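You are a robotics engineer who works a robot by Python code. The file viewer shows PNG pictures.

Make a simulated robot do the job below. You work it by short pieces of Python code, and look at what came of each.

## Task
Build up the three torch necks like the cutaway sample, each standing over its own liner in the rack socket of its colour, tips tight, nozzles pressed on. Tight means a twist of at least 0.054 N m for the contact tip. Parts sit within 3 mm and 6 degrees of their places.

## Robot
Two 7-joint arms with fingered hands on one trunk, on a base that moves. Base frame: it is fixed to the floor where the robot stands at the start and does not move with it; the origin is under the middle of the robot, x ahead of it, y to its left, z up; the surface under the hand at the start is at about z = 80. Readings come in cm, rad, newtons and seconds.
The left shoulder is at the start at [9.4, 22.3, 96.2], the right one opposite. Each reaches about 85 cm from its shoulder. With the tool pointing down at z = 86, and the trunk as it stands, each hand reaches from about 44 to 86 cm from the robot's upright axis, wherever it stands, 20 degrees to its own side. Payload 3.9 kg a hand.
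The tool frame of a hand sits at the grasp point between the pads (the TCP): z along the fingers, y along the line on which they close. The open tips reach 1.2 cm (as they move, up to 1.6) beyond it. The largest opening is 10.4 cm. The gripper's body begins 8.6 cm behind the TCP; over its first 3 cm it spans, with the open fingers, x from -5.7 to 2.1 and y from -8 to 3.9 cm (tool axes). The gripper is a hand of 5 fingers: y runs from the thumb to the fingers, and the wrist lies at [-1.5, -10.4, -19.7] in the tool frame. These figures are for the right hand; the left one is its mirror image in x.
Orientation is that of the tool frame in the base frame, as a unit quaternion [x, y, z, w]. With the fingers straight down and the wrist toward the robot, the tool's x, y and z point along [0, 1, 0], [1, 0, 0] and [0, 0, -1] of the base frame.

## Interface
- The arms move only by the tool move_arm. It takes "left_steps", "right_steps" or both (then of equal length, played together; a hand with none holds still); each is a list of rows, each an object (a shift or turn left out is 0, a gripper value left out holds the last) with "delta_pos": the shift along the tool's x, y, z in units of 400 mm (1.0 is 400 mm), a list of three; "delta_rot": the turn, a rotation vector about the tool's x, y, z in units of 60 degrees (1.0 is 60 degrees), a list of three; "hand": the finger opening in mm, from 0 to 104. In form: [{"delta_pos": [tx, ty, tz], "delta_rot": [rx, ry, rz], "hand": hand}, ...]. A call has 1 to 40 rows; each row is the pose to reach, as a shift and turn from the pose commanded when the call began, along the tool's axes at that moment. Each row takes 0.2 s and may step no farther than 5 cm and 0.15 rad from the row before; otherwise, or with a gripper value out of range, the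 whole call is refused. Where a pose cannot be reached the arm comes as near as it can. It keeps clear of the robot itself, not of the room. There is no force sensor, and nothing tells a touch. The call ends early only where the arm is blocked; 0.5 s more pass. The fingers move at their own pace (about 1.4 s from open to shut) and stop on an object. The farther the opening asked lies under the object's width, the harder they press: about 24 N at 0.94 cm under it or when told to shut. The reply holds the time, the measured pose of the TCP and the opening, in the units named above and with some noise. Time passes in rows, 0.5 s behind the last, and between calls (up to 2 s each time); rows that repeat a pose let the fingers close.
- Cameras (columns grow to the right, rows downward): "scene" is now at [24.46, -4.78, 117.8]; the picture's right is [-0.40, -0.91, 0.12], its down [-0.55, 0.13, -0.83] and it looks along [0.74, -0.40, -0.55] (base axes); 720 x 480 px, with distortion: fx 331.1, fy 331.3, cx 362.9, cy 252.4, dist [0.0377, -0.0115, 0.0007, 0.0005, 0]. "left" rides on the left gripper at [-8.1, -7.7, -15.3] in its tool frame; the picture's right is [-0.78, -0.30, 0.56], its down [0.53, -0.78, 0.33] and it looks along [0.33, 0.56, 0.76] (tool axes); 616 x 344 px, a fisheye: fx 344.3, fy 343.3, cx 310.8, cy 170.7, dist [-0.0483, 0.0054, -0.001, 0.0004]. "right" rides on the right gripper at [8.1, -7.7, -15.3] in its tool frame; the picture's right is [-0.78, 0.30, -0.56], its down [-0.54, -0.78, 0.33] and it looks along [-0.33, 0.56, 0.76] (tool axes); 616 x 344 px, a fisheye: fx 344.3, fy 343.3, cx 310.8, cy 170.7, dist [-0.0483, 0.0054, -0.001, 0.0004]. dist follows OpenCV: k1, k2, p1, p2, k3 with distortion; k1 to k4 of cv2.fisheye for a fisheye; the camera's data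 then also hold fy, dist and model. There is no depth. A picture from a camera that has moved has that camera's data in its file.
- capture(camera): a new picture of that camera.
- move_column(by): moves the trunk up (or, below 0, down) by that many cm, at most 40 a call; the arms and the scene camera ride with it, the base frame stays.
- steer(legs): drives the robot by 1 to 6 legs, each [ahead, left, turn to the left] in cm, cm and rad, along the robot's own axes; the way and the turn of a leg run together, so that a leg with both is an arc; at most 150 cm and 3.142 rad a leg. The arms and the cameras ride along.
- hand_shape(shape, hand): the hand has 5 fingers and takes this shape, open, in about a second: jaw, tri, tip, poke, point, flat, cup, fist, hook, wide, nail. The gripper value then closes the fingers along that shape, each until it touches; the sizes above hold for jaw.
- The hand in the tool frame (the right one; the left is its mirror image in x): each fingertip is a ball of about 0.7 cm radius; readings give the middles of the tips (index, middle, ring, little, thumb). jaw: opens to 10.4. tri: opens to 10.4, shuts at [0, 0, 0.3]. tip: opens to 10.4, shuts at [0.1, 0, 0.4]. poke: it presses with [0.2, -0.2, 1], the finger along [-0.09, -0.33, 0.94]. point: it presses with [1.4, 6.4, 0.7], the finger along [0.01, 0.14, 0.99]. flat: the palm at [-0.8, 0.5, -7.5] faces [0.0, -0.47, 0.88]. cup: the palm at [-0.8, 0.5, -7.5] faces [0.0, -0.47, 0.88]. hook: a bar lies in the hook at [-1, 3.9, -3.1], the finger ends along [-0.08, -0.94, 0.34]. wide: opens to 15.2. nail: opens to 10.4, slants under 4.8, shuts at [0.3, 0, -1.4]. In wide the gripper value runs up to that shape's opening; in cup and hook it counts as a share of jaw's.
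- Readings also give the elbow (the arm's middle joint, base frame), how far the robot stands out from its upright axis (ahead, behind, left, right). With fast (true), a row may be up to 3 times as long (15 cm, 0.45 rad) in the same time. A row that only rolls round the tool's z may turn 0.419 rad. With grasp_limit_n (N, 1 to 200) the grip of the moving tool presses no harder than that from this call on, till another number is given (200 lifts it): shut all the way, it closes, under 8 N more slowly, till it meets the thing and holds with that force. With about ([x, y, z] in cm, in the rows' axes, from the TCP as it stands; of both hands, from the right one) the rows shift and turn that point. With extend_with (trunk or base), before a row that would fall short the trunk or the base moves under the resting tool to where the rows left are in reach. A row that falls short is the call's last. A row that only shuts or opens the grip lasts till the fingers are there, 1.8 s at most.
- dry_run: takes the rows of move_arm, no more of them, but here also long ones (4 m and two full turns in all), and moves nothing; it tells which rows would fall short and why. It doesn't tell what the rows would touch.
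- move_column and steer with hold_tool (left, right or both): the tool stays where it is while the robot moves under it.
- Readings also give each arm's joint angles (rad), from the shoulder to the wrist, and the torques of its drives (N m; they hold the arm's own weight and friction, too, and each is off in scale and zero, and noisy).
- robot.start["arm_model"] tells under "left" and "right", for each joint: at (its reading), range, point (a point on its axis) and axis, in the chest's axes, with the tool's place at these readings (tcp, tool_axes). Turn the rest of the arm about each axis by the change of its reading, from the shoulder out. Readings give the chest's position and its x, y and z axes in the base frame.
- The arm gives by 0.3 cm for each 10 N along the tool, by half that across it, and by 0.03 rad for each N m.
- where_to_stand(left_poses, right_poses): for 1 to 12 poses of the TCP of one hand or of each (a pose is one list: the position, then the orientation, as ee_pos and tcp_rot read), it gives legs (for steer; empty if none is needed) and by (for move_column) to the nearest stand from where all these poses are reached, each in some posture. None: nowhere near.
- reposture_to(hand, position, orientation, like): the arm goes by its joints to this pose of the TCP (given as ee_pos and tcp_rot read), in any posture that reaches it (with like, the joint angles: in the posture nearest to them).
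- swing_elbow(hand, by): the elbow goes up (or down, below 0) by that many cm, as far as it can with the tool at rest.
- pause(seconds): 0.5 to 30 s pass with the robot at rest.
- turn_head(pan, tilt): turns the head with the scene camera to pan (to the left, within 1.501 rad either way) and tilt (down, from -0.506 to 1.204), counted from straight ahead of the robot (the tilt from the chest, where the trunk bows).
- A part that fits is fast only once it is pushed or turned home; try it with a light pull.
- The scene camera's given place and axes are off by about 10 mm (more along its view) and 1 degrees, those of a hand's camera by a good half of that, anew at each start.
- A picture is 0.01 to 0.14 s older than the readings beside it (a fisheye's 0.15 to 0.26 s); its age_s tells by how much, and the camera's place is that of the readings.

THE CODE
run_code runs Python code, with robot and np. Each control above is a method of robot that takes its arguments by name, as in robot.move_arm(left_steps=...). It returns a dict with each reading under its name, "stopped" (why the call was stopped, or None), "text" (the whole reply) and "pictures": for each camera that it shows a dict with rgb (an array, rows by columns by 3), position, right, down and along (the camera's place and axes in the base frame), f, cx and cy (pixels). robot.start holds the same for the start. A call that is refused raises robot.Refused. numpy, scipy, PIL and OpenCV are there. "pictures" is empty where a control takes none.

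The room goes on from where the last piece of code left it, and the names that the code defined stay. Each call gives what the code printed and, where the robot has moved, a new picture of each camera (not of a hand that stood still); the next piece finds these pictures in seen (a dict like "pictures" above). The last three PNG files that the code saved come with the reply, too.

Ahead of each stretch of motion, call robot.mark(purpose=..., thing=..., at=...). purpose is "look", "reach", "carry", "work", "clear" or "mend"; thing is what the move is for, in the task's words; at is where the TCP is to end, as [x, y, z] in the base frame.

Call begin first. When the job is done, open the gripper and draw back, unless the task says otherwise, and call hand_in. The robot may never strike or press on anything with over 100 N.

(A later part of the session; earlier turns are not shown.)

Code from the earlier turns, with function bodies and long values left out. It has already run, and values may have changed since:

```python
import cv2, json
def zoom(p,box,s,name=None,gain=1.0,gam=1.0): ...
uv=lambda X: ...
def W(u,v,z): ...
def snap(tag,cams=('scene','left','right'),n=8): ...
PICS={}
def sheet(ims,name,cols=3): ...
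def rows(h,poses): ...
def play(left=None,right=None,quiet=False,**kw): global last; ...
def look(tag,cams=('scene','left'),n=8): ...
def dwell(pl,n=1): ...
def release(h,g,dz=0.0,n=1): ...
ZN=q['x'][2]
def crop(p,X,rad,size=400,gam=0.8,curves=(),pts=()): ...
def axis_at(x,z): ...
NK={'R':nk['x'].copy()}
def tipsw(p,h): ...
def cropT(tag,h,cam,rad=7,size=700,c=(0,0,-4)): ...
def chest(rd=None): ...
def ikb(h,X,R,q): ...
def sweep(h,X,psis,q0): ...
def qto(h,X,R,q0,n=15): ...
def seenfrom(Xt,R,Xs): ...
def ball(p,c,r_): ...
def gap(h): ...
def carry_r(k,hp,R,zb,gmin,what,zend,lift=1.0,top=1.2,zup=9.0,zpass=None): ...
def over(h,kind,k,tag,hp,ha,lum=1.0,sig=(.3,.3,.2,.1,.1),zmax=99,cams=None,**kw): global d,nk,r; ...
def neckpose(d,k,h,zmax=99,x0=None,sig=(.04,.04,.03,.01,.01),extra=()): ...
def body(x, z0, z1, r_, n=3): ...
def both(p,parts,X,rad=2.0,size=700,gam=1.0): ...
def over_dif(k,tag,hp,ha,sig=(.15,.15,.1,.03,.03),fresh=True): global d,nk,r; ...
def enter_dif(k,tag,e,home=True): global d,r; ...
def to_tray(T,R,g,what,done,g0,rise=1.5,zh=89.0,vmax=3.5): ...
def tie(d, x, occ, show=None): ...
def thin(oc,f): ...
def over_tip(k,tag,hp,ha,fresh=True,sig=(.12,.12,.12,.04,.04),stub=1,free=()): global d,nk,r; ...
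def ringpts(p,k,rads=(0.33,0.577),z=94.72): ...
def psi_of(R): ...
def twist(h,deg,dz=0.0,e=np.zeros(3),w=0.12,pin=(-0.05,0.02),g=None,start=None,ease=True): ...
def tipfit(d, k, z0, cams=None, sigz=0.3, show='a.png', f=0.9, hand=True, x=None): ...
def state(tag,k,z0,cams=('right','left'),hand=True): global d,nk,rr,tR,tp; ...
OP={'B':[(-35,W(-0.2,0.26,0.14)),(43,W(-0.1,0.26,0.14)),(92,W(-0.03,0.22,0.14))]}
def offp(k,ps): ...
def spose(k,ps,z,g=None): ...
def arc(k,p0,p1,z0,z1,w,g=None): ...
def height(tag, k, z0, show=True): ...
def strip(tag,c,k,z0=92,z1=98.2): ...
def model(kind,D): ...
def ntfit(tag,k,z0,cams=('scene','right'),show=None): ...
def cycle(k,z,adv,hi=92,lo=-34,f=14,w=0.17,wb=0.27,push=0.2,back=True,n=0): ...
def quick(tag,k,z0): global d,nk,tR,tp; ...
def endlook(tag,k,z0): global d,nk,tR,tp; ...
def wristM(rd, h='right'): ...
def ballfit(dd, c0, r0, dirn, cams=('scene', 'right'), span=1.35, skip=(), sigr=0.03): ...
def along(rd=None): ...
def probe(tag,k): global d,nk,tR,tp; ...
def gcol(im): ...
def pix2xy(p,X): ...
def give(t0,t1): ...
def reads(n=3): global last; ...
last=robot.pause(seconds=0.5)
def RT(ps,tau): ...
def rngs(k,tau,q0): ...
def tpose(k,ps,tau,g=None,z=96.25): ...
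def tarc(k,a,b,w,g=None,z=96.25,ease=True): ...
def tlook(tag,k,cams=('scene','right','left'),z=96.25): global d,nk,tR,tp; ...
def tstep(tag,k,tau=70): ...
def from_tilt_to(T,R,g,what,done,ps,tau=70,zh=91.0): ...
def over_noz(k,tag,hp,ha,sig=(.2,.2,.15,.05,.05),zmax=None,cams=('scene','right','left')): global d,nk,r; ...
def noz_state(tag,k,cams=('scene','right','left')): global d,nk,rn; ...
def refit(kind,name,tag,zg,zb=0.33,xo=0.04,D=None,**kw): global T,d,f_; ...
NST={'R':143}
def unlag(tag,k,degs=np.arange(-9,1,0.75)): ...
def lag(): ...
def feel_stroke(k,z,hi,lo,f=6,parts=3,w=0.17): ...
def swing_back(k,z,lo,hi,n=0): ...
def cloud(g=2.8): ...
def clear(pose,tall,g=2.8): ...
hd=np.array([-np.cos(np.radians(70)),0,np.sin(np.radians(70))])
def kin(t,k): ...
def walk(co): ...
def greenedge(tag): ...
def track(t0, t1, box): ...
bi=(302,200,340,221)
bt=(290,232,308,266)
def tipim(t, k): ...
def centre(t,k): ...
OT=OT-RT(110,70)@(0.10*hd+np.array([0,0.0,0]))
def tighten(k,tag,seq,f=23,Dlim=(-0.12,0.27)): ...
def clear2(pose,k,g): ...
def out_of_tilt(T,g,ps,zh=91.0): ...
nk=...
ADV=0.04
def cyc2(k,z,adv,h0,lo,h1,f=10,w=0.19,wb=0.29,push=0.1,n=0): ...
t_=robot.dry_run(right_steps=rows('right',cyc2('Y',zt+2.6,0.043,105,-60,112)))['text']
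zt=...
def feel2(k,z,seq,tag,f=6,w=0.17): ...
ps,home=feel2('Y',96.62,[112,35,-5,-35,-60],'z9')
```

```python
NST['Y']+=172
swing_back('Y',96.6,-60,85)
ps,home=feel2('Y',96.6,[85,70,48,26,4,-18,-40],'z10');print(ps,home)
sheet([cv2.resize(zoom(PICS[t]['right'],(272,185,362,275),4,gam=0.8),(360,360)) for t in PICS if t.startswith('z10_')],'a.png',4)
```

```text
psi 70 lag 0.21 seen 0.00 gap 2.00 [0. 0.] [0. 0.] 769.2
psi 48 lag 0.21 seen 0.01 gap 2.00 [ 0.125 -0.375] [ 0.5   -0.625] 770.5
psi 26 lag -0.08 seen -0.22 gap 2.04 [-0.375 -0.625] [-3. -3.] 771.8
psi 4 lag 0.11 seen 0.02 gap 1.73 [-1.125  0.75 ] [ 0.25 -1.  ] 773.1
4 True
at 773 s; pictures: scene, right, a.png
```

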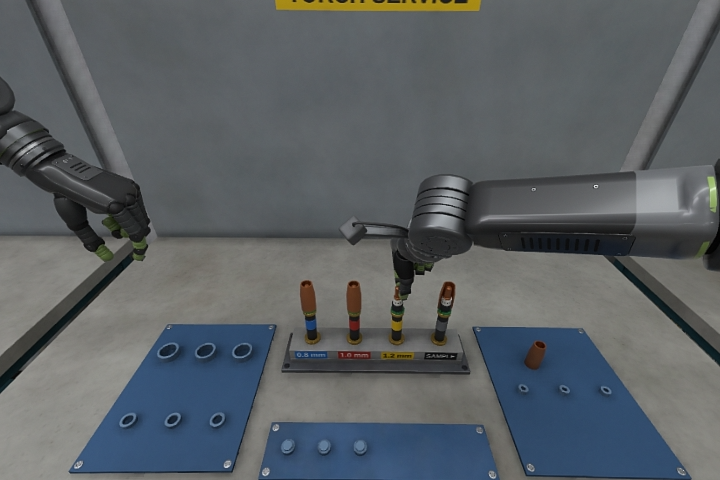

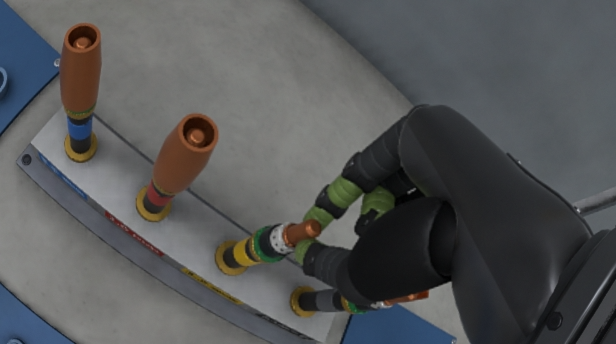

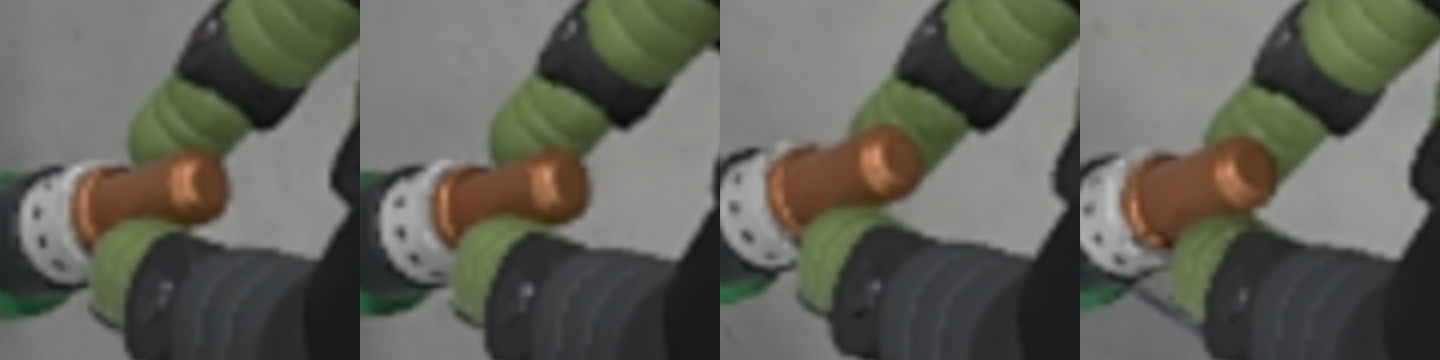

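```python
tall={'R':97.7,'S':97.7};OTR=OT.copy();print(uv(OT),last['chest position'])
pl=release('right',22)+tarc('Y',(4,0),(108,70),0.135,22)
cl=[min(clear(p_,tall,2.2)) for p_ in pl];print(cl,[clear(tpose('Y',q_,70),tall,2.2) for q_ in (108,59)])
t_=robot.dry_run(right_steps=rows('right',pl+tarc('Y',(108,70),(58,70),0.135)))['text'];print(t_)
if min(cl)>1.2 and t_.startswith('every row is in reach'):
    robot.mark(purpose="work",thing="tighten the yellow neck's contact tip",at=list(tpose('Y',58,70)[0]))
    play(right=dwell(pl,3))
    d=look('z11',('scene','right','left'),n=12);kin('z11','Y');nk=ntfit('z11','Y',93.95,cams=('right','left'));print(tipim('z11','Y')[0])
    IM=[crop(d[c],axis_at(NK['Y'],95.8),2.6,450,gam=0.8) for c in ('right','left')];sheet(IM,'a.png',3)
```

```text
[-0.291  0.195  0.12 ] [23.14, -7.7, 111.61]
[6.1, 6.0, 5.5, 4.9, 4.3, 3.6, 3.1, 2.6, 2.2, 2.0, 1.9, 2.1, 2.3, 2.7, 2.9, 2.6, 2.3, 1.9, 1.7] [[4.4, 1.7], [1.1, 4.6]]
every row is in reach
right fingertips at the last pose, as now bent (base frame): [[74.5, -36.4, 96.2], [70.8, -32.7, 99.0], [70.5, -32.8, 100.9], [70.3, -32.7, 102.2], [73.1, -37.3, 96.3]]
right n 22 t 778.7 at [82.08 -4.12 96.45] err [-0.17  0.25  0.13] [0.001 0.    0.   ] w 2.16 tips [0.05, 1.84, 0.39] [-0.01, -1.92, 0.24] q [ 1.78  0.86 -1.92  1.89  0.06 -0.03  0.16] chest 111.24
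z11 scene n 102 10 med 0.27 err [ 0.01 -0.02 -0.02] [-0.1 -0.3 -0.1]
z11 right n 37 0 med 0.32 err [0.07 0.06 0.1 ] [-1.7  0.3  0.8]
z11 left n 79 5 med 0.29 err [ 0.06 -0.06 -0.  ] [ 0.4 -1.4 -0.5]
z11 kinematic [0.   0.08 0.44] 0.41 | vision [0.11 0.03 0.4 ] 0.34
z11 neck [82.269 -4.075 81.763] lean [0.004 0.002] tip origin 93.811 [125, 81] [0.21, 0.31]
[313.626 233.348]
at 779 s; pictures: scene, right, a.png
```

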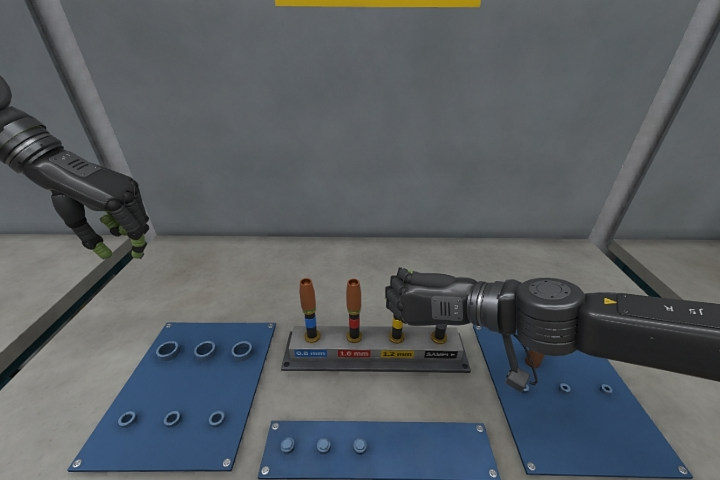

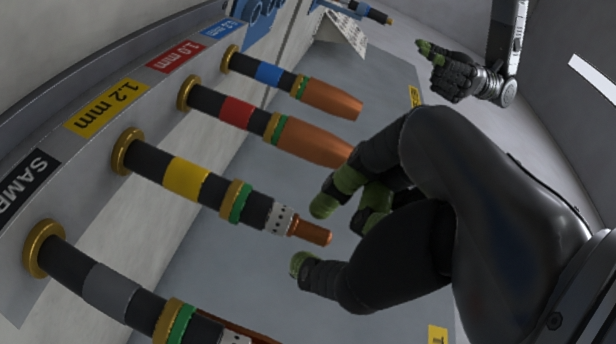

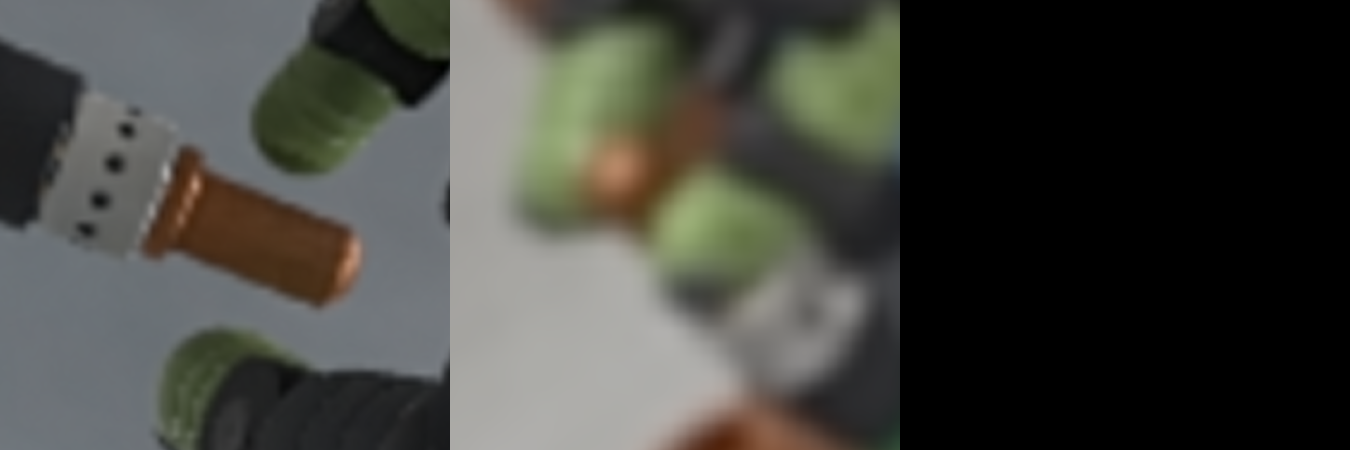

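```python
play(right=[tpose('Y',108,70,0),tpose('Y',108,70)],grasp_limit_n=6)
IM=[];im,_=tstep('z12','Y');IM.append(im);kin('z12','Y');D_,im=centre('z12','Y');IM.append(cv2.resize(im,(450,450)))
IM.append(cv2.resize(zoom(PICS['v14']['right'],(262,190,352,280),5,gam=0.8),(450,450)));sheet(IM,'a.png',3)
```

```text
right n 2 t 780.4 at [82.07 -4.09 96.47] err [-0.18  0.28  0.15] [0.    0.003 0.   ] w 0.61 tips [0.03, 0.95, 0.4] [0.04, -1.1, 0.26] q [ 1.78  0.86 -1.92  1.89  0.06 -0.03  0.16] chest 111.24
z12 right n 35 0 med 0.37 err [0.08 0.08 0.09] [-1.3  0.   0.2]
z12 left n 78 5 med 0.29 err [ 0.06 -0.06  0.  ] [ 0.5 -1.3 -0.4]
z12 neck [82.294 -4.06  81.767] lean [-0.001 -0.001] tip origin 93.912 [98, 72] [0.26, 0.31]
off [-0.219  0.197  0.183] tip in hand [0.147 0.014 0.34 ] tips [0.03, 0.95, 0.4] [0.04, -1.1, 0.26] M [-0.918 -3.873  3.006]
   along the lag line: index 0.37 thumb 0.23 tip 0.27 gap 2.05 psi 108 along 0.822 lean [-0.001 -0.001]
z12 kinematic [0.02 0.05 0.44] 0.41 | vision [ 0.13 -0.    0.38] 0.31
z12 tip px [313.2 233.9] D -0.04 index -1.69 thumb 1.26 gap 2.9 px [6] [0.34]
at 780 s; pictures: scene, right, a.png
```

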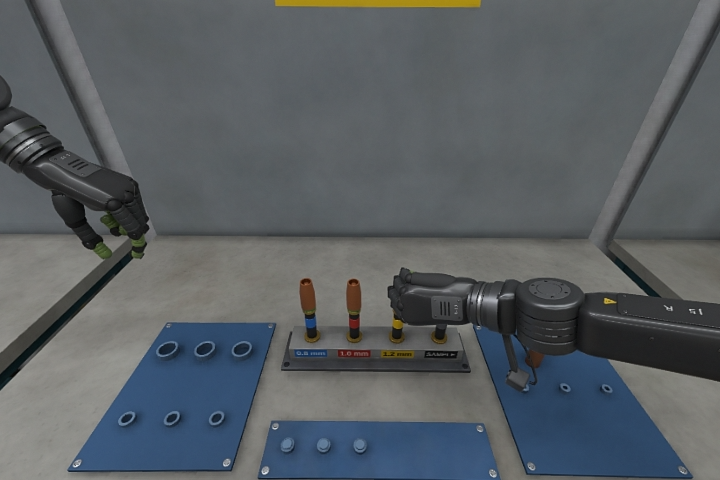

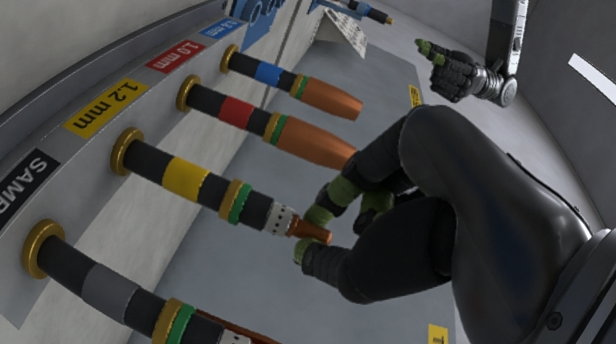

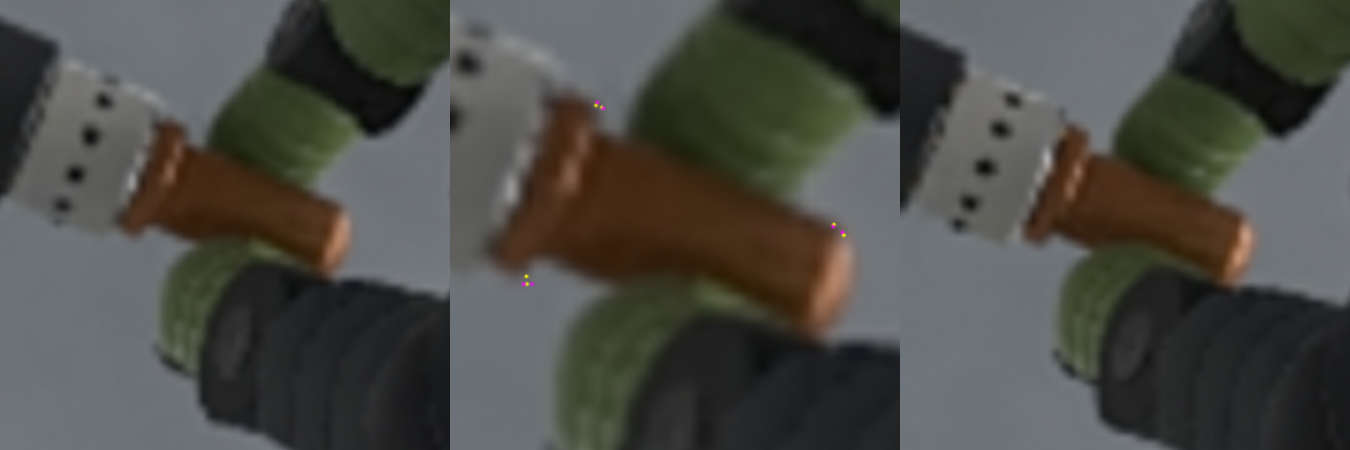

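```python
def centre2(t,show=False):
    im=PICS[t]['right']['rgb'].astype(np.float32);cu=(im[...,0]-im[...,1])/(im.sum(2)+30)
    ax_=np.array([0.933,0.36]);nr=np.array([-0.36,0.933]);q0=np.array([312.6,234.5]);ss=np.arange(-8,12.1,0.5);nn=np.arange(-16,16.01,0.1)
    P=q0+ss[:,None,None]*ax_+nn[None,:,None]*nr;S=cv2.remap(cu,P[...,0].astype(np.float32),P[...,1].astype(np.float32),cv2.INTER_CUBIC)
    up=[]
    for row in S:
        hi_=np.median(row[(nn>-5)&(nn<-1)]);lo_=np.median(row[nn<-12.5]);m=0.5*(hi_+lo_);i=np.argmax((row>m)&(nn>-13));up.append(nn[i])
    up=np.array(up);c=np.polyfit(ss,up,1);w_=abs(up-np.polyval(c,ss))<0.8;c=np.polyfit(ss[w_],up[w_],1)
    a=np.array(track('r7',t,bi)[:2],float)@nr;b=np.array(track('r7',t,bt)[:2],float)@nr
    return round(c[1],2),round(a,2),round(b,2),round((c[1]-0.5*(a+b)+8.0)/7.2,2),round(c[0],3)
for t in ['r1','r4','r7','r8','r9','r10','r11','v1','v5','v7','v10','v11','v14','w0_0','w0_1','w0_2','w1_0','w1_1','w1_2','z12']: print(t,centre2(t))
```

```text
r1 (np.float64(-10.39), np.float64(-5.77), np.float64(-1.36), np.float64(0.16), np.float64(-0.003))
r4 (np.float64(-6.4), np.float64(-4.04), np.float64(2.05), np.float64(0.36), np.float64(-0.056))
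r7 (np.float64(-8.55), np.float64(0.0), np.float64(0.0), np.float64(-0.08), np.float64(0.061))
r8 (np.float64(-7.27), np.float64(0.28), np.float64(0.84), np.float64(0.02), np.float64(0.035))
r9 (np.float64(-6.27), np.float64(1.0), np.float64(1.89), np.float64(0.04), np.float64(0.05))
r10 (np.float64(-4.72), np.float64(2.06), np.float64(3.82), np.float64(0.05), np.float64(0.033))
r11 (np.float64(-4.79), np.float64(1.99), np.float64(3.56), np.float64(0.06), np.float64(0.039))
v1 (np.float64(-12.26), np.float64(0.07), np.float64(-0.57), np.float64(-0.56), np.float64(0.066))
v5 (np.float64(-11.89), np.float64(-3.62), np.float64(-0.72), np.float64(-0.24), np.float64(0.049))
v7 (np.float64(-8.91), np.float64(-3.73), np.float64(-1.0), np.float64(0.2), np.float64(0.022))
v10 (np.float64(-10.42), np.float64(-2.25), np.float64(1.36), np.float64(-0.27), np.float64(0.079))
v11 (np.float64(-11.63), np.float64(-2.36), np.float64(-1.14), np.float64(-0.26), np.float64(0.043))
v14 (np.float64(-8.99), np.float64(-2.06), np.float64(2.37), np.float64(-0.16), np.float64(0.08))
w0_0 (np.float64(-10.68), np.float64(-1.11), np.float64(-0.86), np.float64(-0.24), np.float64(0.06))
w0_1 (np.float64(-10.08), np.float64(-0.83), np.float64(-0.23), np.float64(-0.21), np.float64(0.052))
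w0_2 (np.float64(-8.76), np.float64(-0.57), np.float64(0.39), np.float64(-0.09), np.float64(0.057))
w1_0 (np.float64(-7.47), np.float64(-0.34), np.float64(1.79), np.float64(-0.03), np.float64(0.029))
w1_1 (np.float64(-6.98), np.float64(0.03), np.float64(2.33), np.float64(-0.02), np.float64(0.057))
w1_2 (np.float64(-8.99), np.float64(-0.33), np.float64(1.34), np.float64(-0.21), np.float64(0.065))
z12 (np.float64(-10.25), np.float64(-1.69), np.float64(1.26), np.float64(-0.28), np.float64(0.071))
at 780 s; pictures: none, as the robot has not moved
```

```python
OT=OT+RT(108,70)@(0.15*hd)
play(right=release('right',16)+dwell([tpose('Y',108,70)],1)+[tpose('Y',108,70,0),tpose('Y',108,70)],grasp_limit_n=6)
IM=[];im,_=tstep('z13','Y');IM.append(im);kin('z13','Y');D_,im=centre('z13','Y');IM.append(cv2.resize(im,(450,450)));print(centre2('z13'))
IM.append(cv2.resize(zoom(PICS['v14']['right'],(262,190,352,280),5,gam=0.8),(450,450)));sheet(IM,'a.png',3)
```

```text
right n 5 t 783.4 at [82.02 -4.06 96.4 ] err [-0.09  0.35  0.08] [0.    0.003 0.   ] w 1.05 tips [0.1, 1.08, 0.37] [0.1, -0.96, 0.29] q [ 1.78  0.86 -1.92  1.89  0.06 -0.03  0.16] chest 111.24
z13 right n 40 0 med 0.48 err [ 0.01  0.03 -0.07] [-0.1  0.5 -0.7]
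z13 left n 78 5 med 0.28 err [ 0.08 -0.06 -0.09] [ 1.4 -1.9  1.5]
z13 neck [82.286 -4.086 81.786] lean [0.001 0.005] tip origin 93.834 [103, 68] [0.24, 0.35]
off [-0.186  0.141  0.154] tip in hand [0.064 0.12  0.482] tips [0.1, 1.08, 0.37] [0.1, -0.96, 0.29] M [-0.784 -3.005  2.302]
   along the lag line: index 0.31 thumb 0.24 tip 0.43 gap 2.04 psi 108 along 0.606 lean [0.001 0.005]
z13 kinematic [0.12 0.07 0.55] 0.47 | vision [0.06 0.06 0.49] 0.44
z13 tip px [313.3 233.1] D 0.25 index -6.17 thumb 0.00 gap 6.2 px [7] [0.49]
(np.float64(-10.58), np.float64(-6.17), np.float64(0.0), np.float64(0.07), np.float64(0.055))
at 783 s; pictures: scene, right, a.png
```

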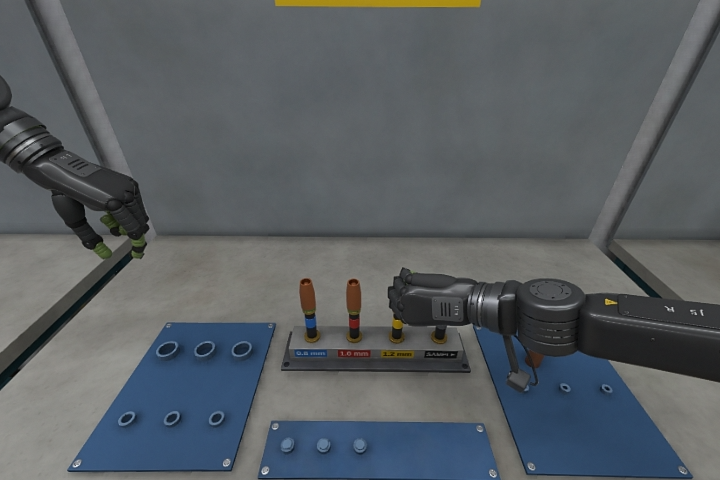

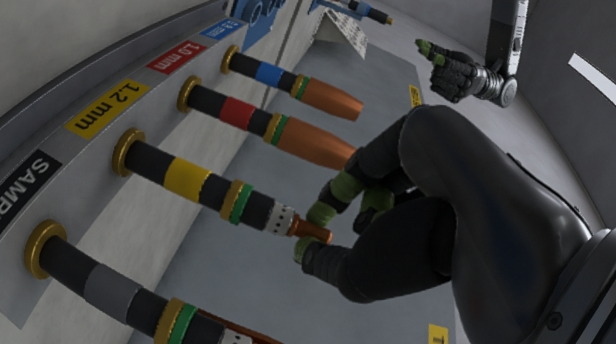

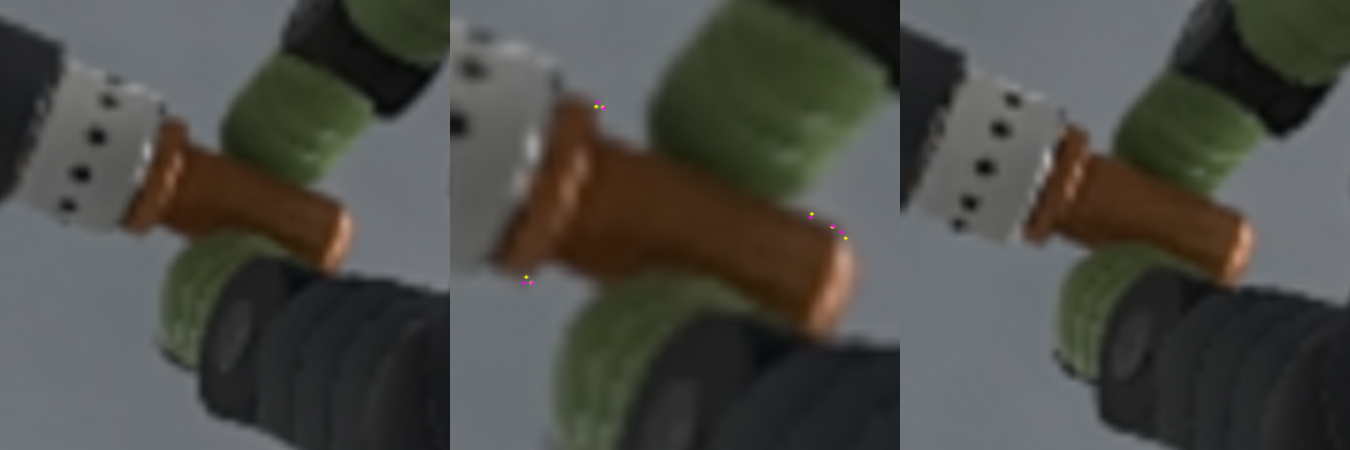

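```python
play(right=[tpose('Y',108,70,0)]+[tpose('Y',108,70)]*2,grasp_limit_n=15)
IM=[];im,_=tstep('z14','Y');IM.append(im);D_,im=centre('z14','Y');IM.append(cv2.resize(im,(450,450)));print(centre2('z14'))
IM.append(cv2.resize(zoom(PICS['r7']['right'],(262,190,352,280),5,gam=0.8),(450,450)));sheet(IM,'a.png',3)
```

```text
right n 3 t 784.1 at [82.   -4.05 96.4 ] err [-0.1   0.36  0.08] [0.    0.003 0.   ] w 0.92 tips [0.05, 0.99, 0.31] [-0.07, -0.95, 0.16] q [ 1.78  0.86 -1.92  1.89  0.06 -0.03  0.16] chest 111.24
z14 right n 37 0 med 0.29 err [ 0.01  0.03 -0.08] [-0.   0.3 -1. ]
z14 left n 79 5 med 0.29 err [ 0.09 -0.06 -0.09] [ 1.4 -1.9  1.4]
z14 neck [82.296 -4.084 81.772] lean [0.    0.003] tip origin 93.949 [99, 68] [0.24, 0.33]
off [-0.198  0.14   0.144] tip in hand [0.051 0.097 0.489] tips [0.05, 0.99, 0.31] [-0.07, -0.95, 0.16] M [-0.814 -3.001  2.299]
   along the lag line: index 0.27 thumb 0.17 tip 0.44 gap 1.94 psi 108 along 0.603 lean [0.    0.003]
z14 tip px [313.5 233.4] D 0.32 index -5.31 thumb -1.44 gap 3.9 px [8] [0.33]
(np.float64(-9.87), np.float64(-5.31), np.float64(-1.44), np.float64(0.21), np.float64(0.04))
at 784 s; pictures: scene, a.png
```

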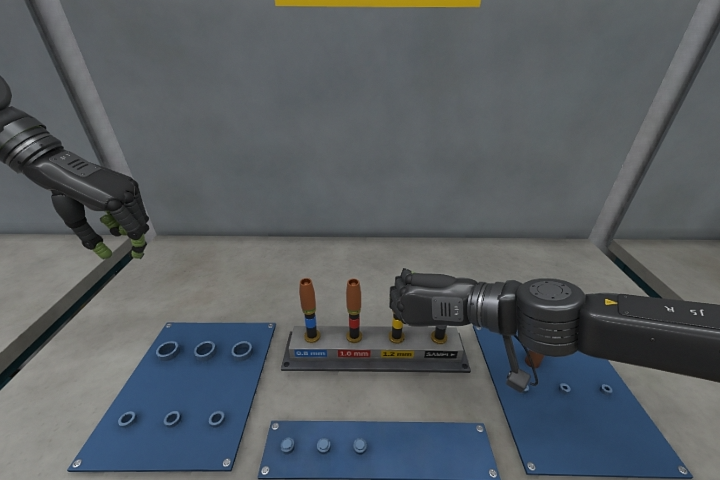

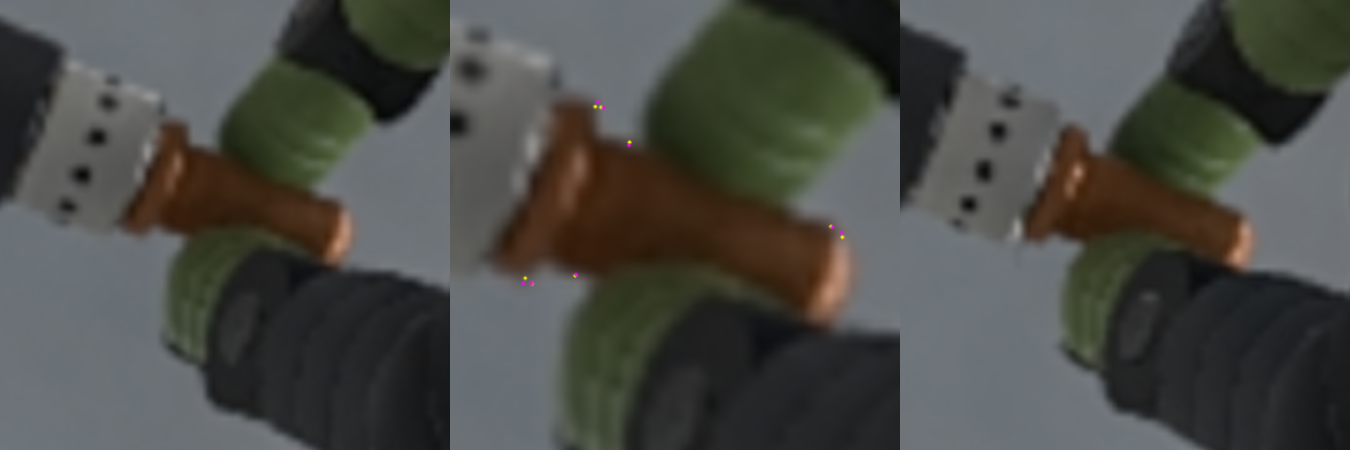

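```python
psn=tighten('Y','z15',[108,96,85],f=15,Dlim=(-0.2,0.42))
print([centre2(t) for t in PICS if t.startswith('z15_')])
```

```text
z15_0 right n 28 0 med 0.35 err [-0.01  0.06 -0.01] [-0.1  1.  -0.1]
z15_0 left n 79 5 med 0.30 err [ 0.1  -0.04 -0.09] [ 1.4 -1.5  1.7]
z15_0 neck [82.327 -4.071 81.776] lean [-0.002  0.006] tip origin 94.096 [116, 69] [0.35, 0.29]
off [-0.129  0.24   0.124] tip in hand [0.064 0.067 0.391] tips [0.05, 0.99, 0.31] [-0.07, -0.95, 0.16] M [-0.465 -1.108  0.872]
   along the lag line: index 0.27 thumb 0.17 tip 0.35 gap 1.94 psi 96 along 0.233 lean [-0.002  0.006]
z15_0 tip px [313.2 233.2] D 0.25 index -4.52 thumb -1.50 gap 3.0 px [6] [0.32]
z15_1 right n 12 0 med 1.65 err [-0.1  -0.22 -0.02] [-1.   1.  -0.4]
z15_1 left n 79 5 med 0.29 err [ 0.02 -0.1  -0.04] [-0.2 -0.  -0.5]
z15_1 neck [82.34  -4.224 81.693] lean [-0.003  0.   ] tip origin 93.911 [105, 71] [0.4, 0.31]
off [-0.212 -0.006  0.083] tip in hand [0.006 0.081 0.428] tips [0.05, 0.99, 0.31] [0.0, -0.95, 0.22] M [-0.33  -0.885  0.78 ]
   along the lag line: index 0.27 thumb 0.21 tip 0.40 gap 1.94 psi 85 along 0.262 lean [-0.003  0.   ]
z15_1 tip px [313.2 233.4] D 0.26 index -4.47 thumb -1.29 gap 3.2 px [7] [0.42]
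[(np.float64(-10.25), np.float64(-4.52), np.float64(-1.5), np.float64(0.11), np.float64(0.027)), (np.float64(-10.16), np.float64(-4.47), np.float64(-1.29), np.float64(0.1), np.float64(0.048))]
at 786 s; pictures: scene, right, a.png
```

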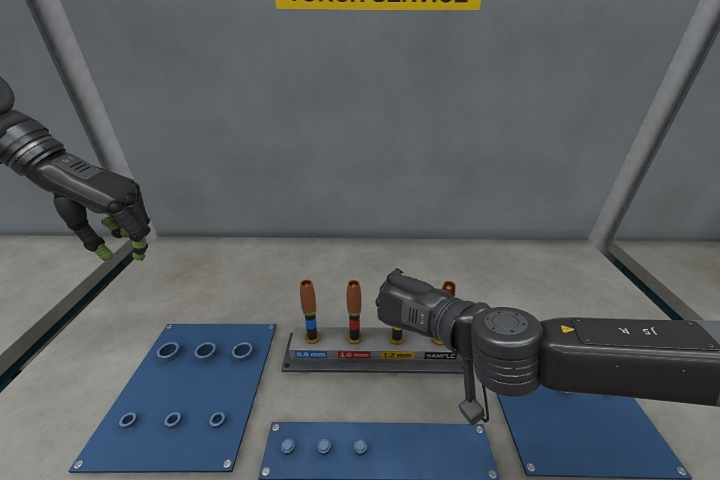

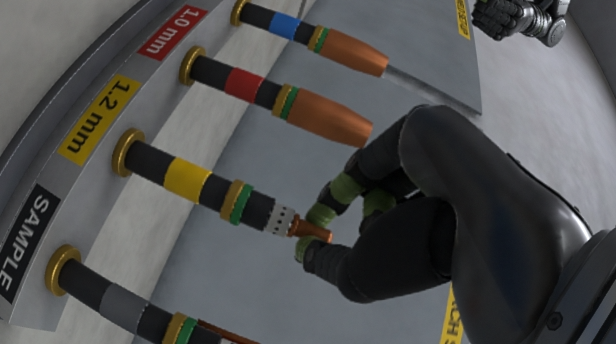

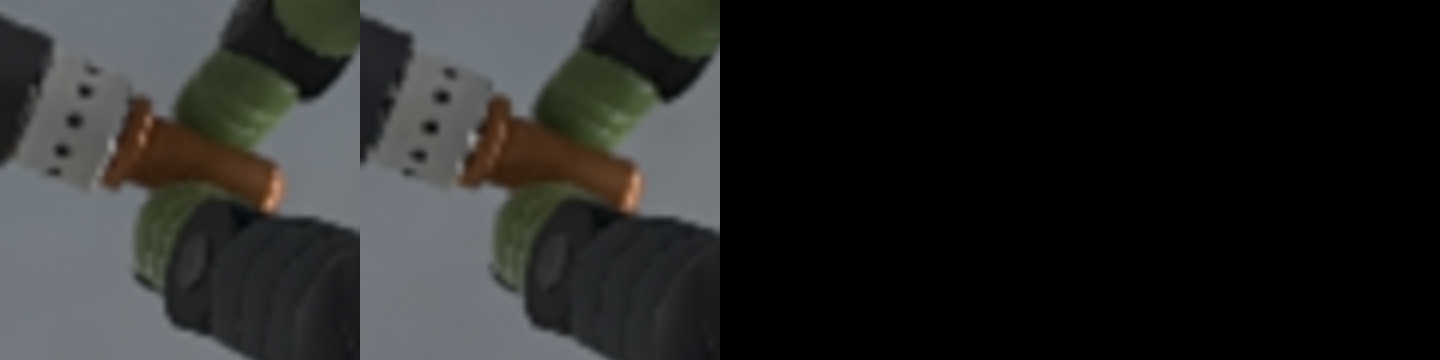

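```python
psn=tighten('Y','z16',[85,72,60],f=15,Dlim=(-0.2,0.42))
print([centre2(t) for t in PICS if t.startswith('z16_')])
```

```text
z16_0 right n 19 0 med 0.62 err [ 0.04  0.08 -0.08] [0.9 0.7 1.8]
z16_0 left n 79 5 med 0.29 err [ 0.02 -0.08 -0.08] [ 0.4  0.3 -0.4]
z16_0 neck [82.325 -4.054 81.741] lean [-0.006 -0.002] tip origin 94.018 [108, 84] [0.3, 0.21]
off [-0.188  0.25   0.054] tip in hand [ 0.001 -0.064  0.36 ] tips [0.1, 0.88, 0.3] [0.0, -0.95, 0.22] M [-0.068 -0.894  0.724]
   along the lag line: index 0.25 thumb 0.21 tip 0.34 gap 1.83 psi 72 along 0.226 lean [-0.006 -0.002]
z16_0 tip px [312.2 234.8] D 0.41 index -3.89 thumb -0.73 gap 3.2 px [5] [0.12]
z16_1 right n 27 0 med 0.71 err [0.07 0.06 0.03] [ 1.9 -0.6 -0. ]
z16_1 left n 79 5 med 0.29 err [-0.01  0.03  0.01] [ 1.6 -0.2 -2.2]
z16_1 neck [82.292 -4.045 81.784] lean [ 0.029 -0.007] tip origin 94.014 [97, 87] [0.29, 0.29]
off [-0.144  0.293  0.123] tip in hand [-0.084  0.049  0.788] tips [0.21, 0.71, 0.35] [0.05, -0.57, 0.15] M [-0.121 -1.07   0.806]
   along the lag line: index 0.26 thumb 0.12 tip 0.77 gap 1.28 psi 60 along 0.214 lean [ 0.029 -0.007]
z16_1 tip px [311.7 235.7] D 0.64 index -3.31 thumb -2.57 gap 0.7 px [4] [0.37]
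halt at 60
[(np.float64(-7.68), np.float64(-3.89), np.float64(-0.73), np.float64(0.36), np.float64(-0.007)), (np.float64(-5.26), np.float64(-3.31), np.float64(-2.57), np.float64(0.79), np.float64(-0.098))]
at 788 s; pictures: scene, right, a.png
```

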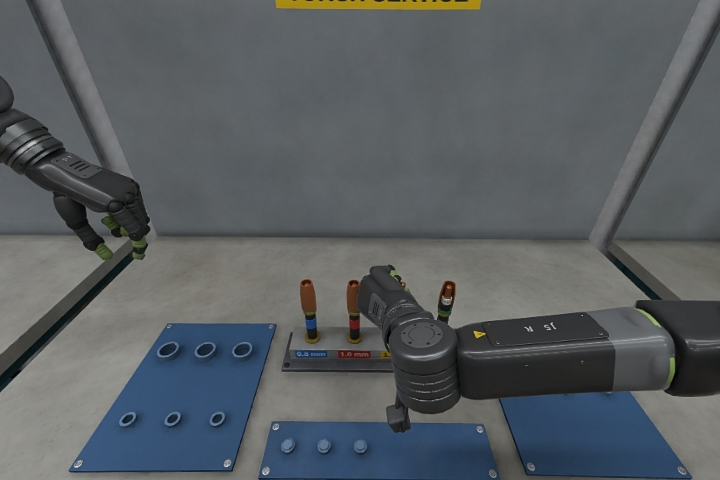

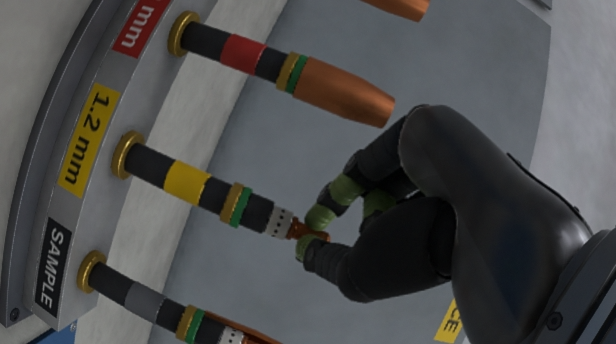

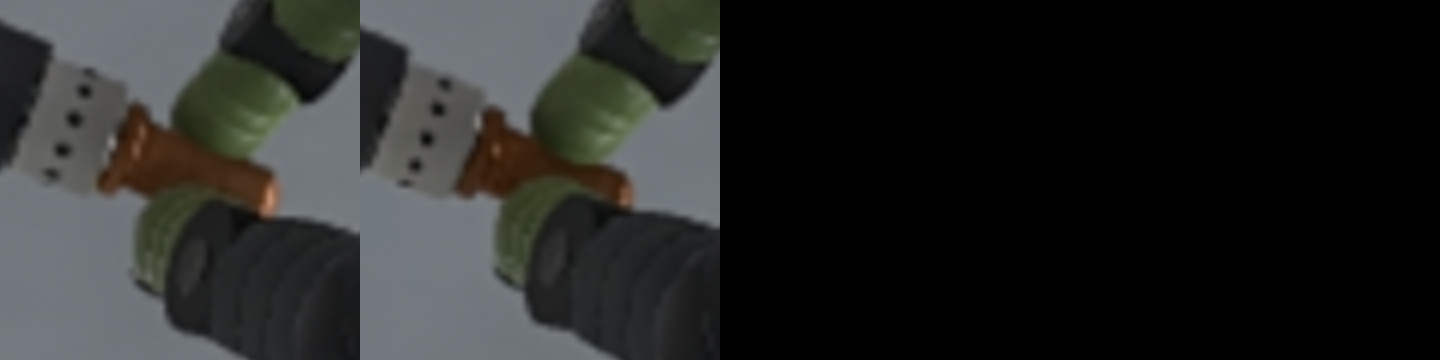

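```python
OT=OT-RT(108,70)@(0.09*hd)
robot.mark(purpose="work",thing="tighten the yellow neck's contact tip",at=list(tpose('Y',59,70)[0]))
play(right=dwell(release('right',20)+tarc('Y',(60,70),(108,70),0.135,20),3))
d=look('z17',('right','left'),n=12);kin('z17','Y');nk=ntfit('z17','Y',93.95,cams=('right','left'));print(tipim('z17','Y')[0])
IM=[crop(d[c],axis_at(NK['Y'],95.8),2.6,450,gam=0.8) for c in ('right','left')]+[crop(PICS['z11']['left'],axis_at(NK['Y'],95.8),2.6,450,gam=0.8)];sheet(IM,'a.png',3)
```

```text
right n 12 t 791.5 at [82.15 -4.17 96.48] err [-0.04  0.21  0.16] [-0.004 -0.004  0.003] w 1.94 tips [0.0, 1.76, 0.34] [0.01, -1.78, 0.32] q [ 1.76  0.86 -1.92  1.88  0.05 -0.03  0.15] chest 111.61
z17 right n 43 0 med 0.48 err [-0.01 -0.03 -0.05] [-0.2  1.1 -0.9]
z17 left n 78 5 med 0.28 err [-0.01 -0.03  0.02] [ 0.9 -0.7 -0.8]
z17 kinematic [0.19 0.04 0.45] 0.36 | vision [0.12 0.07 0.44] 0.38
z17 neck [82.314 -4.109 81.771] lean [0.001 0.001] tip origin 93.778 [129, 76] [0.29, 0.39]
[313.765 233.644]
at 792 s; pictures: scene, right, a.png
```

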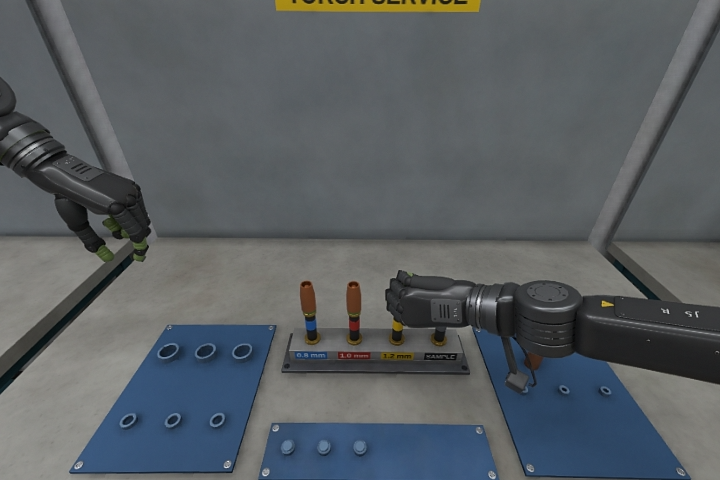

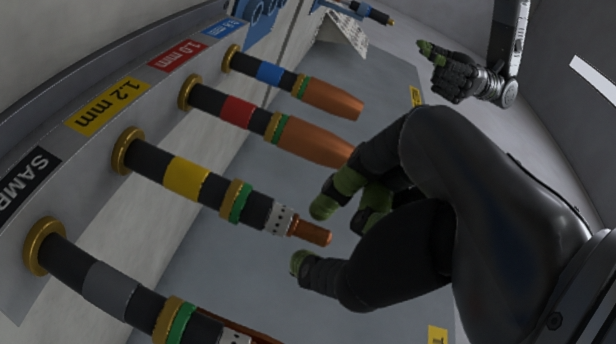

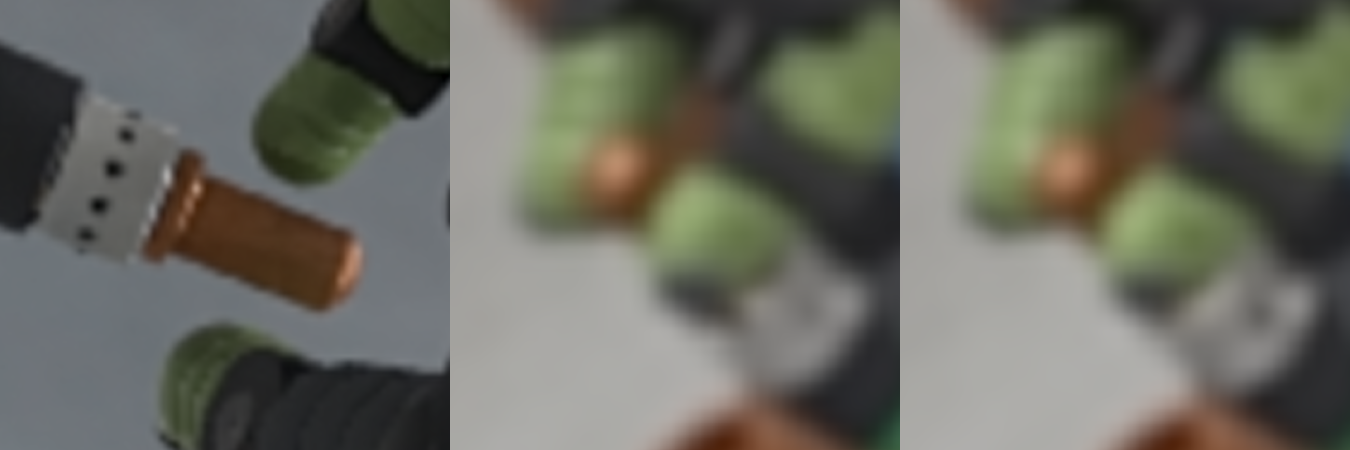

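```python
play(right=[tpose('Y',108,70,0)]+[tpose('Y',108,70)]*2,grasp_limit_n=6)
IM=[];im,_=tstep('z18','Y');IM.append(im);kin('z18','Y');D_,im=centre('z18','Y');IM.append(cv2.resize(im,(450,450)));print(centre2('z18'))
IM.append(cv2.resize(zoom(PICS['v14']['right'],(262,190,352,280),5,gam=0.8),(450,450)));sheet(IM,'a.png',3)
```

```text
right n 3 t 793.0 at [82.16 -4.15 96.48] err [-0.04  0.23  0.16] [-0.004 -0.004  0.003] w 0.8 tips [0.1, 1.04, 0.38] [-0.06, -1.11, 0.29] q [ 1.76  0.86 -1.92  1.88  0.05 -0.03  0.15] chest 111.61
z18 right n 44 0 med 0.47 err [ 0.03  0.   -0.09] [-0.6  1.2 -2.2]
z18 left n 79 5 med 0.27 err [ 0.   -0.03  0.01] [ 1.  -0.6 -0.6]
z18 neck [82.345 -4.102 81.776] lean [-0.007 -0.   ] tip origin 93.875 [102, 70] [0.24, 0.28]
off [-0.142  0.164  0.147] tip in hand [0.133 0.046 0.274] tips [0.1, 1.04, 0.38] [-0.06, -1.11, 0.29] M [-0.758 -2.997  2.321]
   along the lag line: index 0.32 thumb 0.29 tip 0.21 gap 2.15 psi 108 along 0.628 lean [-0.007 -0.   ]
z18 kinematic [0.19 0.02 0.44] 0.35 | vision [0.1  0.06 0.36] 0.3
z18 tip px [314.1 232.6] D -0.02 index -4.22 thumb 0.35 gap 4.6 px [8] [0.35]
(np.float64(-11.49), np.float64(-4.22), np.float64(0.35), np.float64(-0.22), np.float64(0.076))
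at 793 s; pictures: scene, right, a.png
```

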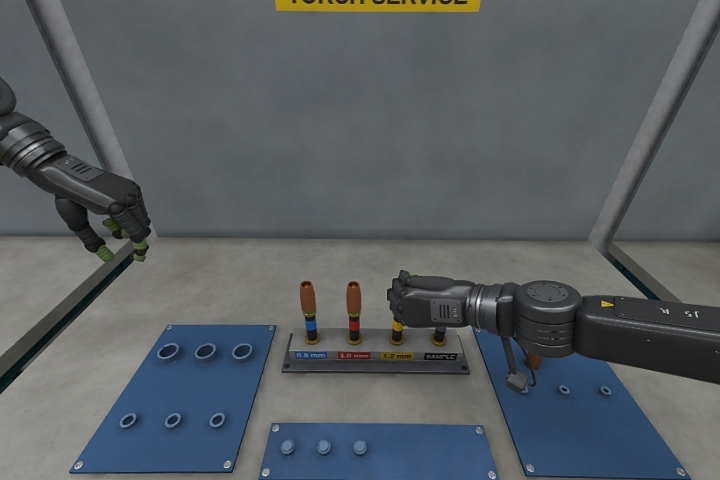

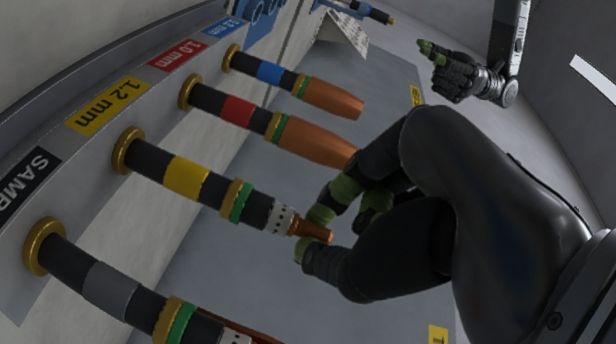

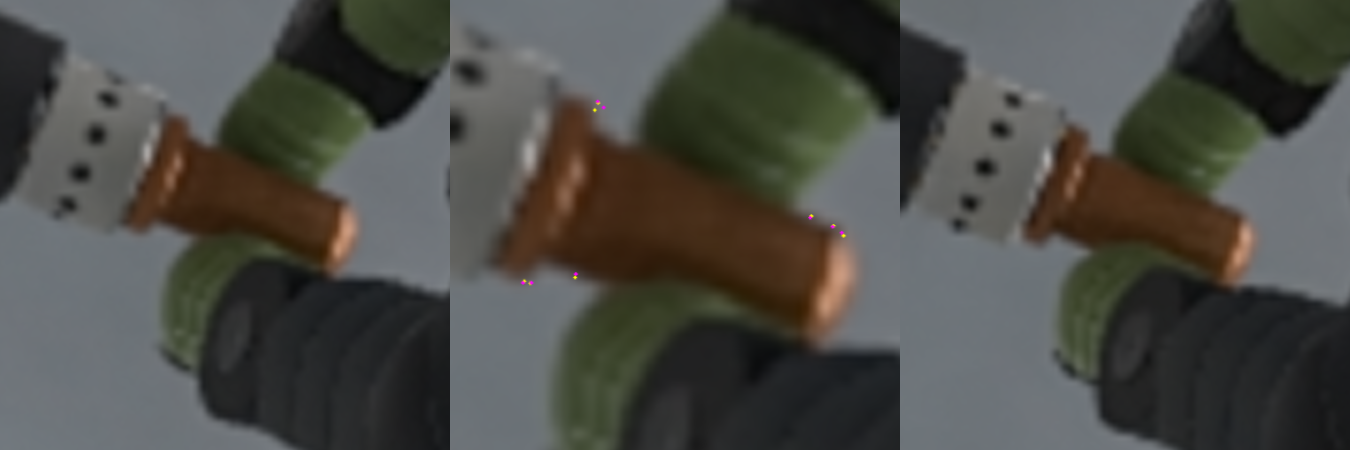

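```python
bi2=(305,186,342,208);bt2=(287,243,306,276)
A=np.array([[5.2,-10.3],[-15.5,3.2]])
for t0,seq in (('x5',['x4','x6','x7']),('s15',['s16','s17']),('s8',['s9','s10','s11','s12'])):
    for t in seq:
        a=track(t0,t,bi2);b=track(t0,t,bt2)
        print(t0,t,'index px',a,'y,z',np.linalg.solve(A,np.array(a[:2],float)).round(3),'thumb',b,np.linalg.solve(A,np.array(b[:2],float)).round(3))
print()
for t0,seq in (('w0_0',['w0_1','w0_2','w1_0','w1_1','w1_2']),('r7',['r8','r9','r10','r11']),('z14',['z15_0','z15_1','z16_0'])):
    for t in seq: print(t0,t,track(t0,t,bi)[:2],track(t0,t,bt)[:2])
sheet([cv2.resize(zoom(PICS[t]['right'],(262,165,372,285),4,gam=0.8),(440,480)) for t in ('x5','x6','x7')],'a.png',3)
```

```text
x5 x4 index px (np.float64(0.0), np.float64(0.0), 1.0) y,z [-0. -0.] thumb (np.float64(0.0), np.float64(0.125), 1.0) [-0.009 -0.005]
x5 x6 index px (np.float64(0.0), np.float64(-0.25), 1.0) y,z [0.018 0.009] thumb (np.float64(0.0), np.float64(0.125), 1.0) [-0.009 -0.005]
x5 x7 index px (np.float64(0.625), np.float64(-1.25), 1.0) y,z [ 0.076 -0.022] thumb (np.float64(2.375), np.float64(0.5), 1.0) [-0.089 -0.276]
s15 s16 index px (np.float64(-0.5), np.float64(0.0), 1.0) y,z [0.011 0.054] thumb (np.float64(1.25), np.float64(-2.125), 0.99) [ 0.125 -0.058]
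s15 s17 index px (np.float64(-0.5), np.float64(-0.125), 1.0) y,z [0.02  0.059] thumb (np.float64(1.375), np.float64(-0.625), 0.99) [ 0.014 -0.126]
s8 s9 index px (np.float64(0.0), np.float64(0.0), 1.0) y,z [-0. -0.] thumb (np.float64(0.0), np.float64(0.0), 1.0) [-0. -0.]
s8 s10 index px (np.float64(0.0), np.float64(0.25), 1.0) y,z [-0.018 -0.009] thumb (np.float64(-0.25), np.float64(0.75), 1.0) [-0.048 -0.   ]
s8 s11 index px (np.float64(0.125), np.float64(-0.25), 1.0) y,z [ 0.015 -0.004] thumb (np.float64(0.25), np.float64(1.0), 1.0) [-0.078 -0.063]
s8 s12 index px (np.float64(-6.375), np.float64(-4.125), 0.99) y,z [0.44  0.841] thumb (np.float64(-0.125), np.float64(0.0), 1.0) [0.003 0.014]

w0_0 w0_1 (np.float64(0.0), np.float64(0.25)) (np.float64(0.0), np.float64(0.625))
w0_0 w0_2 (np.float64(0.0), np.float64(0.625)) (np.float64(-0.25), np.float64(1.25))
w0_0 w1_0 (np.float64(0.125), np.float64(0.875)) (np.float64(-0.25), np.float64(2.75))
w0_0 w1_1 (np.float64(-0.125), np.float64(1.25)) (np.float64(-0.125), np.float64(3.5))
w0_0 w1_2 (np.float64(-0.875), np.float64(0.625)) (np.float64(0.375), np.float64(2.625))
r7 r8 (np.float64(-0.125), np.float64(0.25)) (np.float64(0.25), np.float64(1.0))
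r7 r9 (np.float64(-0.5), np.float64(0.875)) (np.float64(0.25), np.float64(2.125))
r7 r10 (np.float64(-0.875), np.float64(1.875)) (np.float64(-0.25), np.float64(4.0))
r7 r11 (np.float64(-1.0), np.float64(1.75)) (np.float64(-0.5), np.float64(3.625))
z14 z15_0 (np.float64(-0.25), np.float64(0.75)) (np.float64(0.625), np.float64(0.125))
z14 z15_1 (np.float64(-0.25), np.float64(0.75)) (np.float64(0.25), np.float64(0.25))
z14 z16_0 (np.float64(-0.5), np.float64(1.5)) (np.float64(0.625), np.float64(1.0))
at 793 s; pictures: a.png
```

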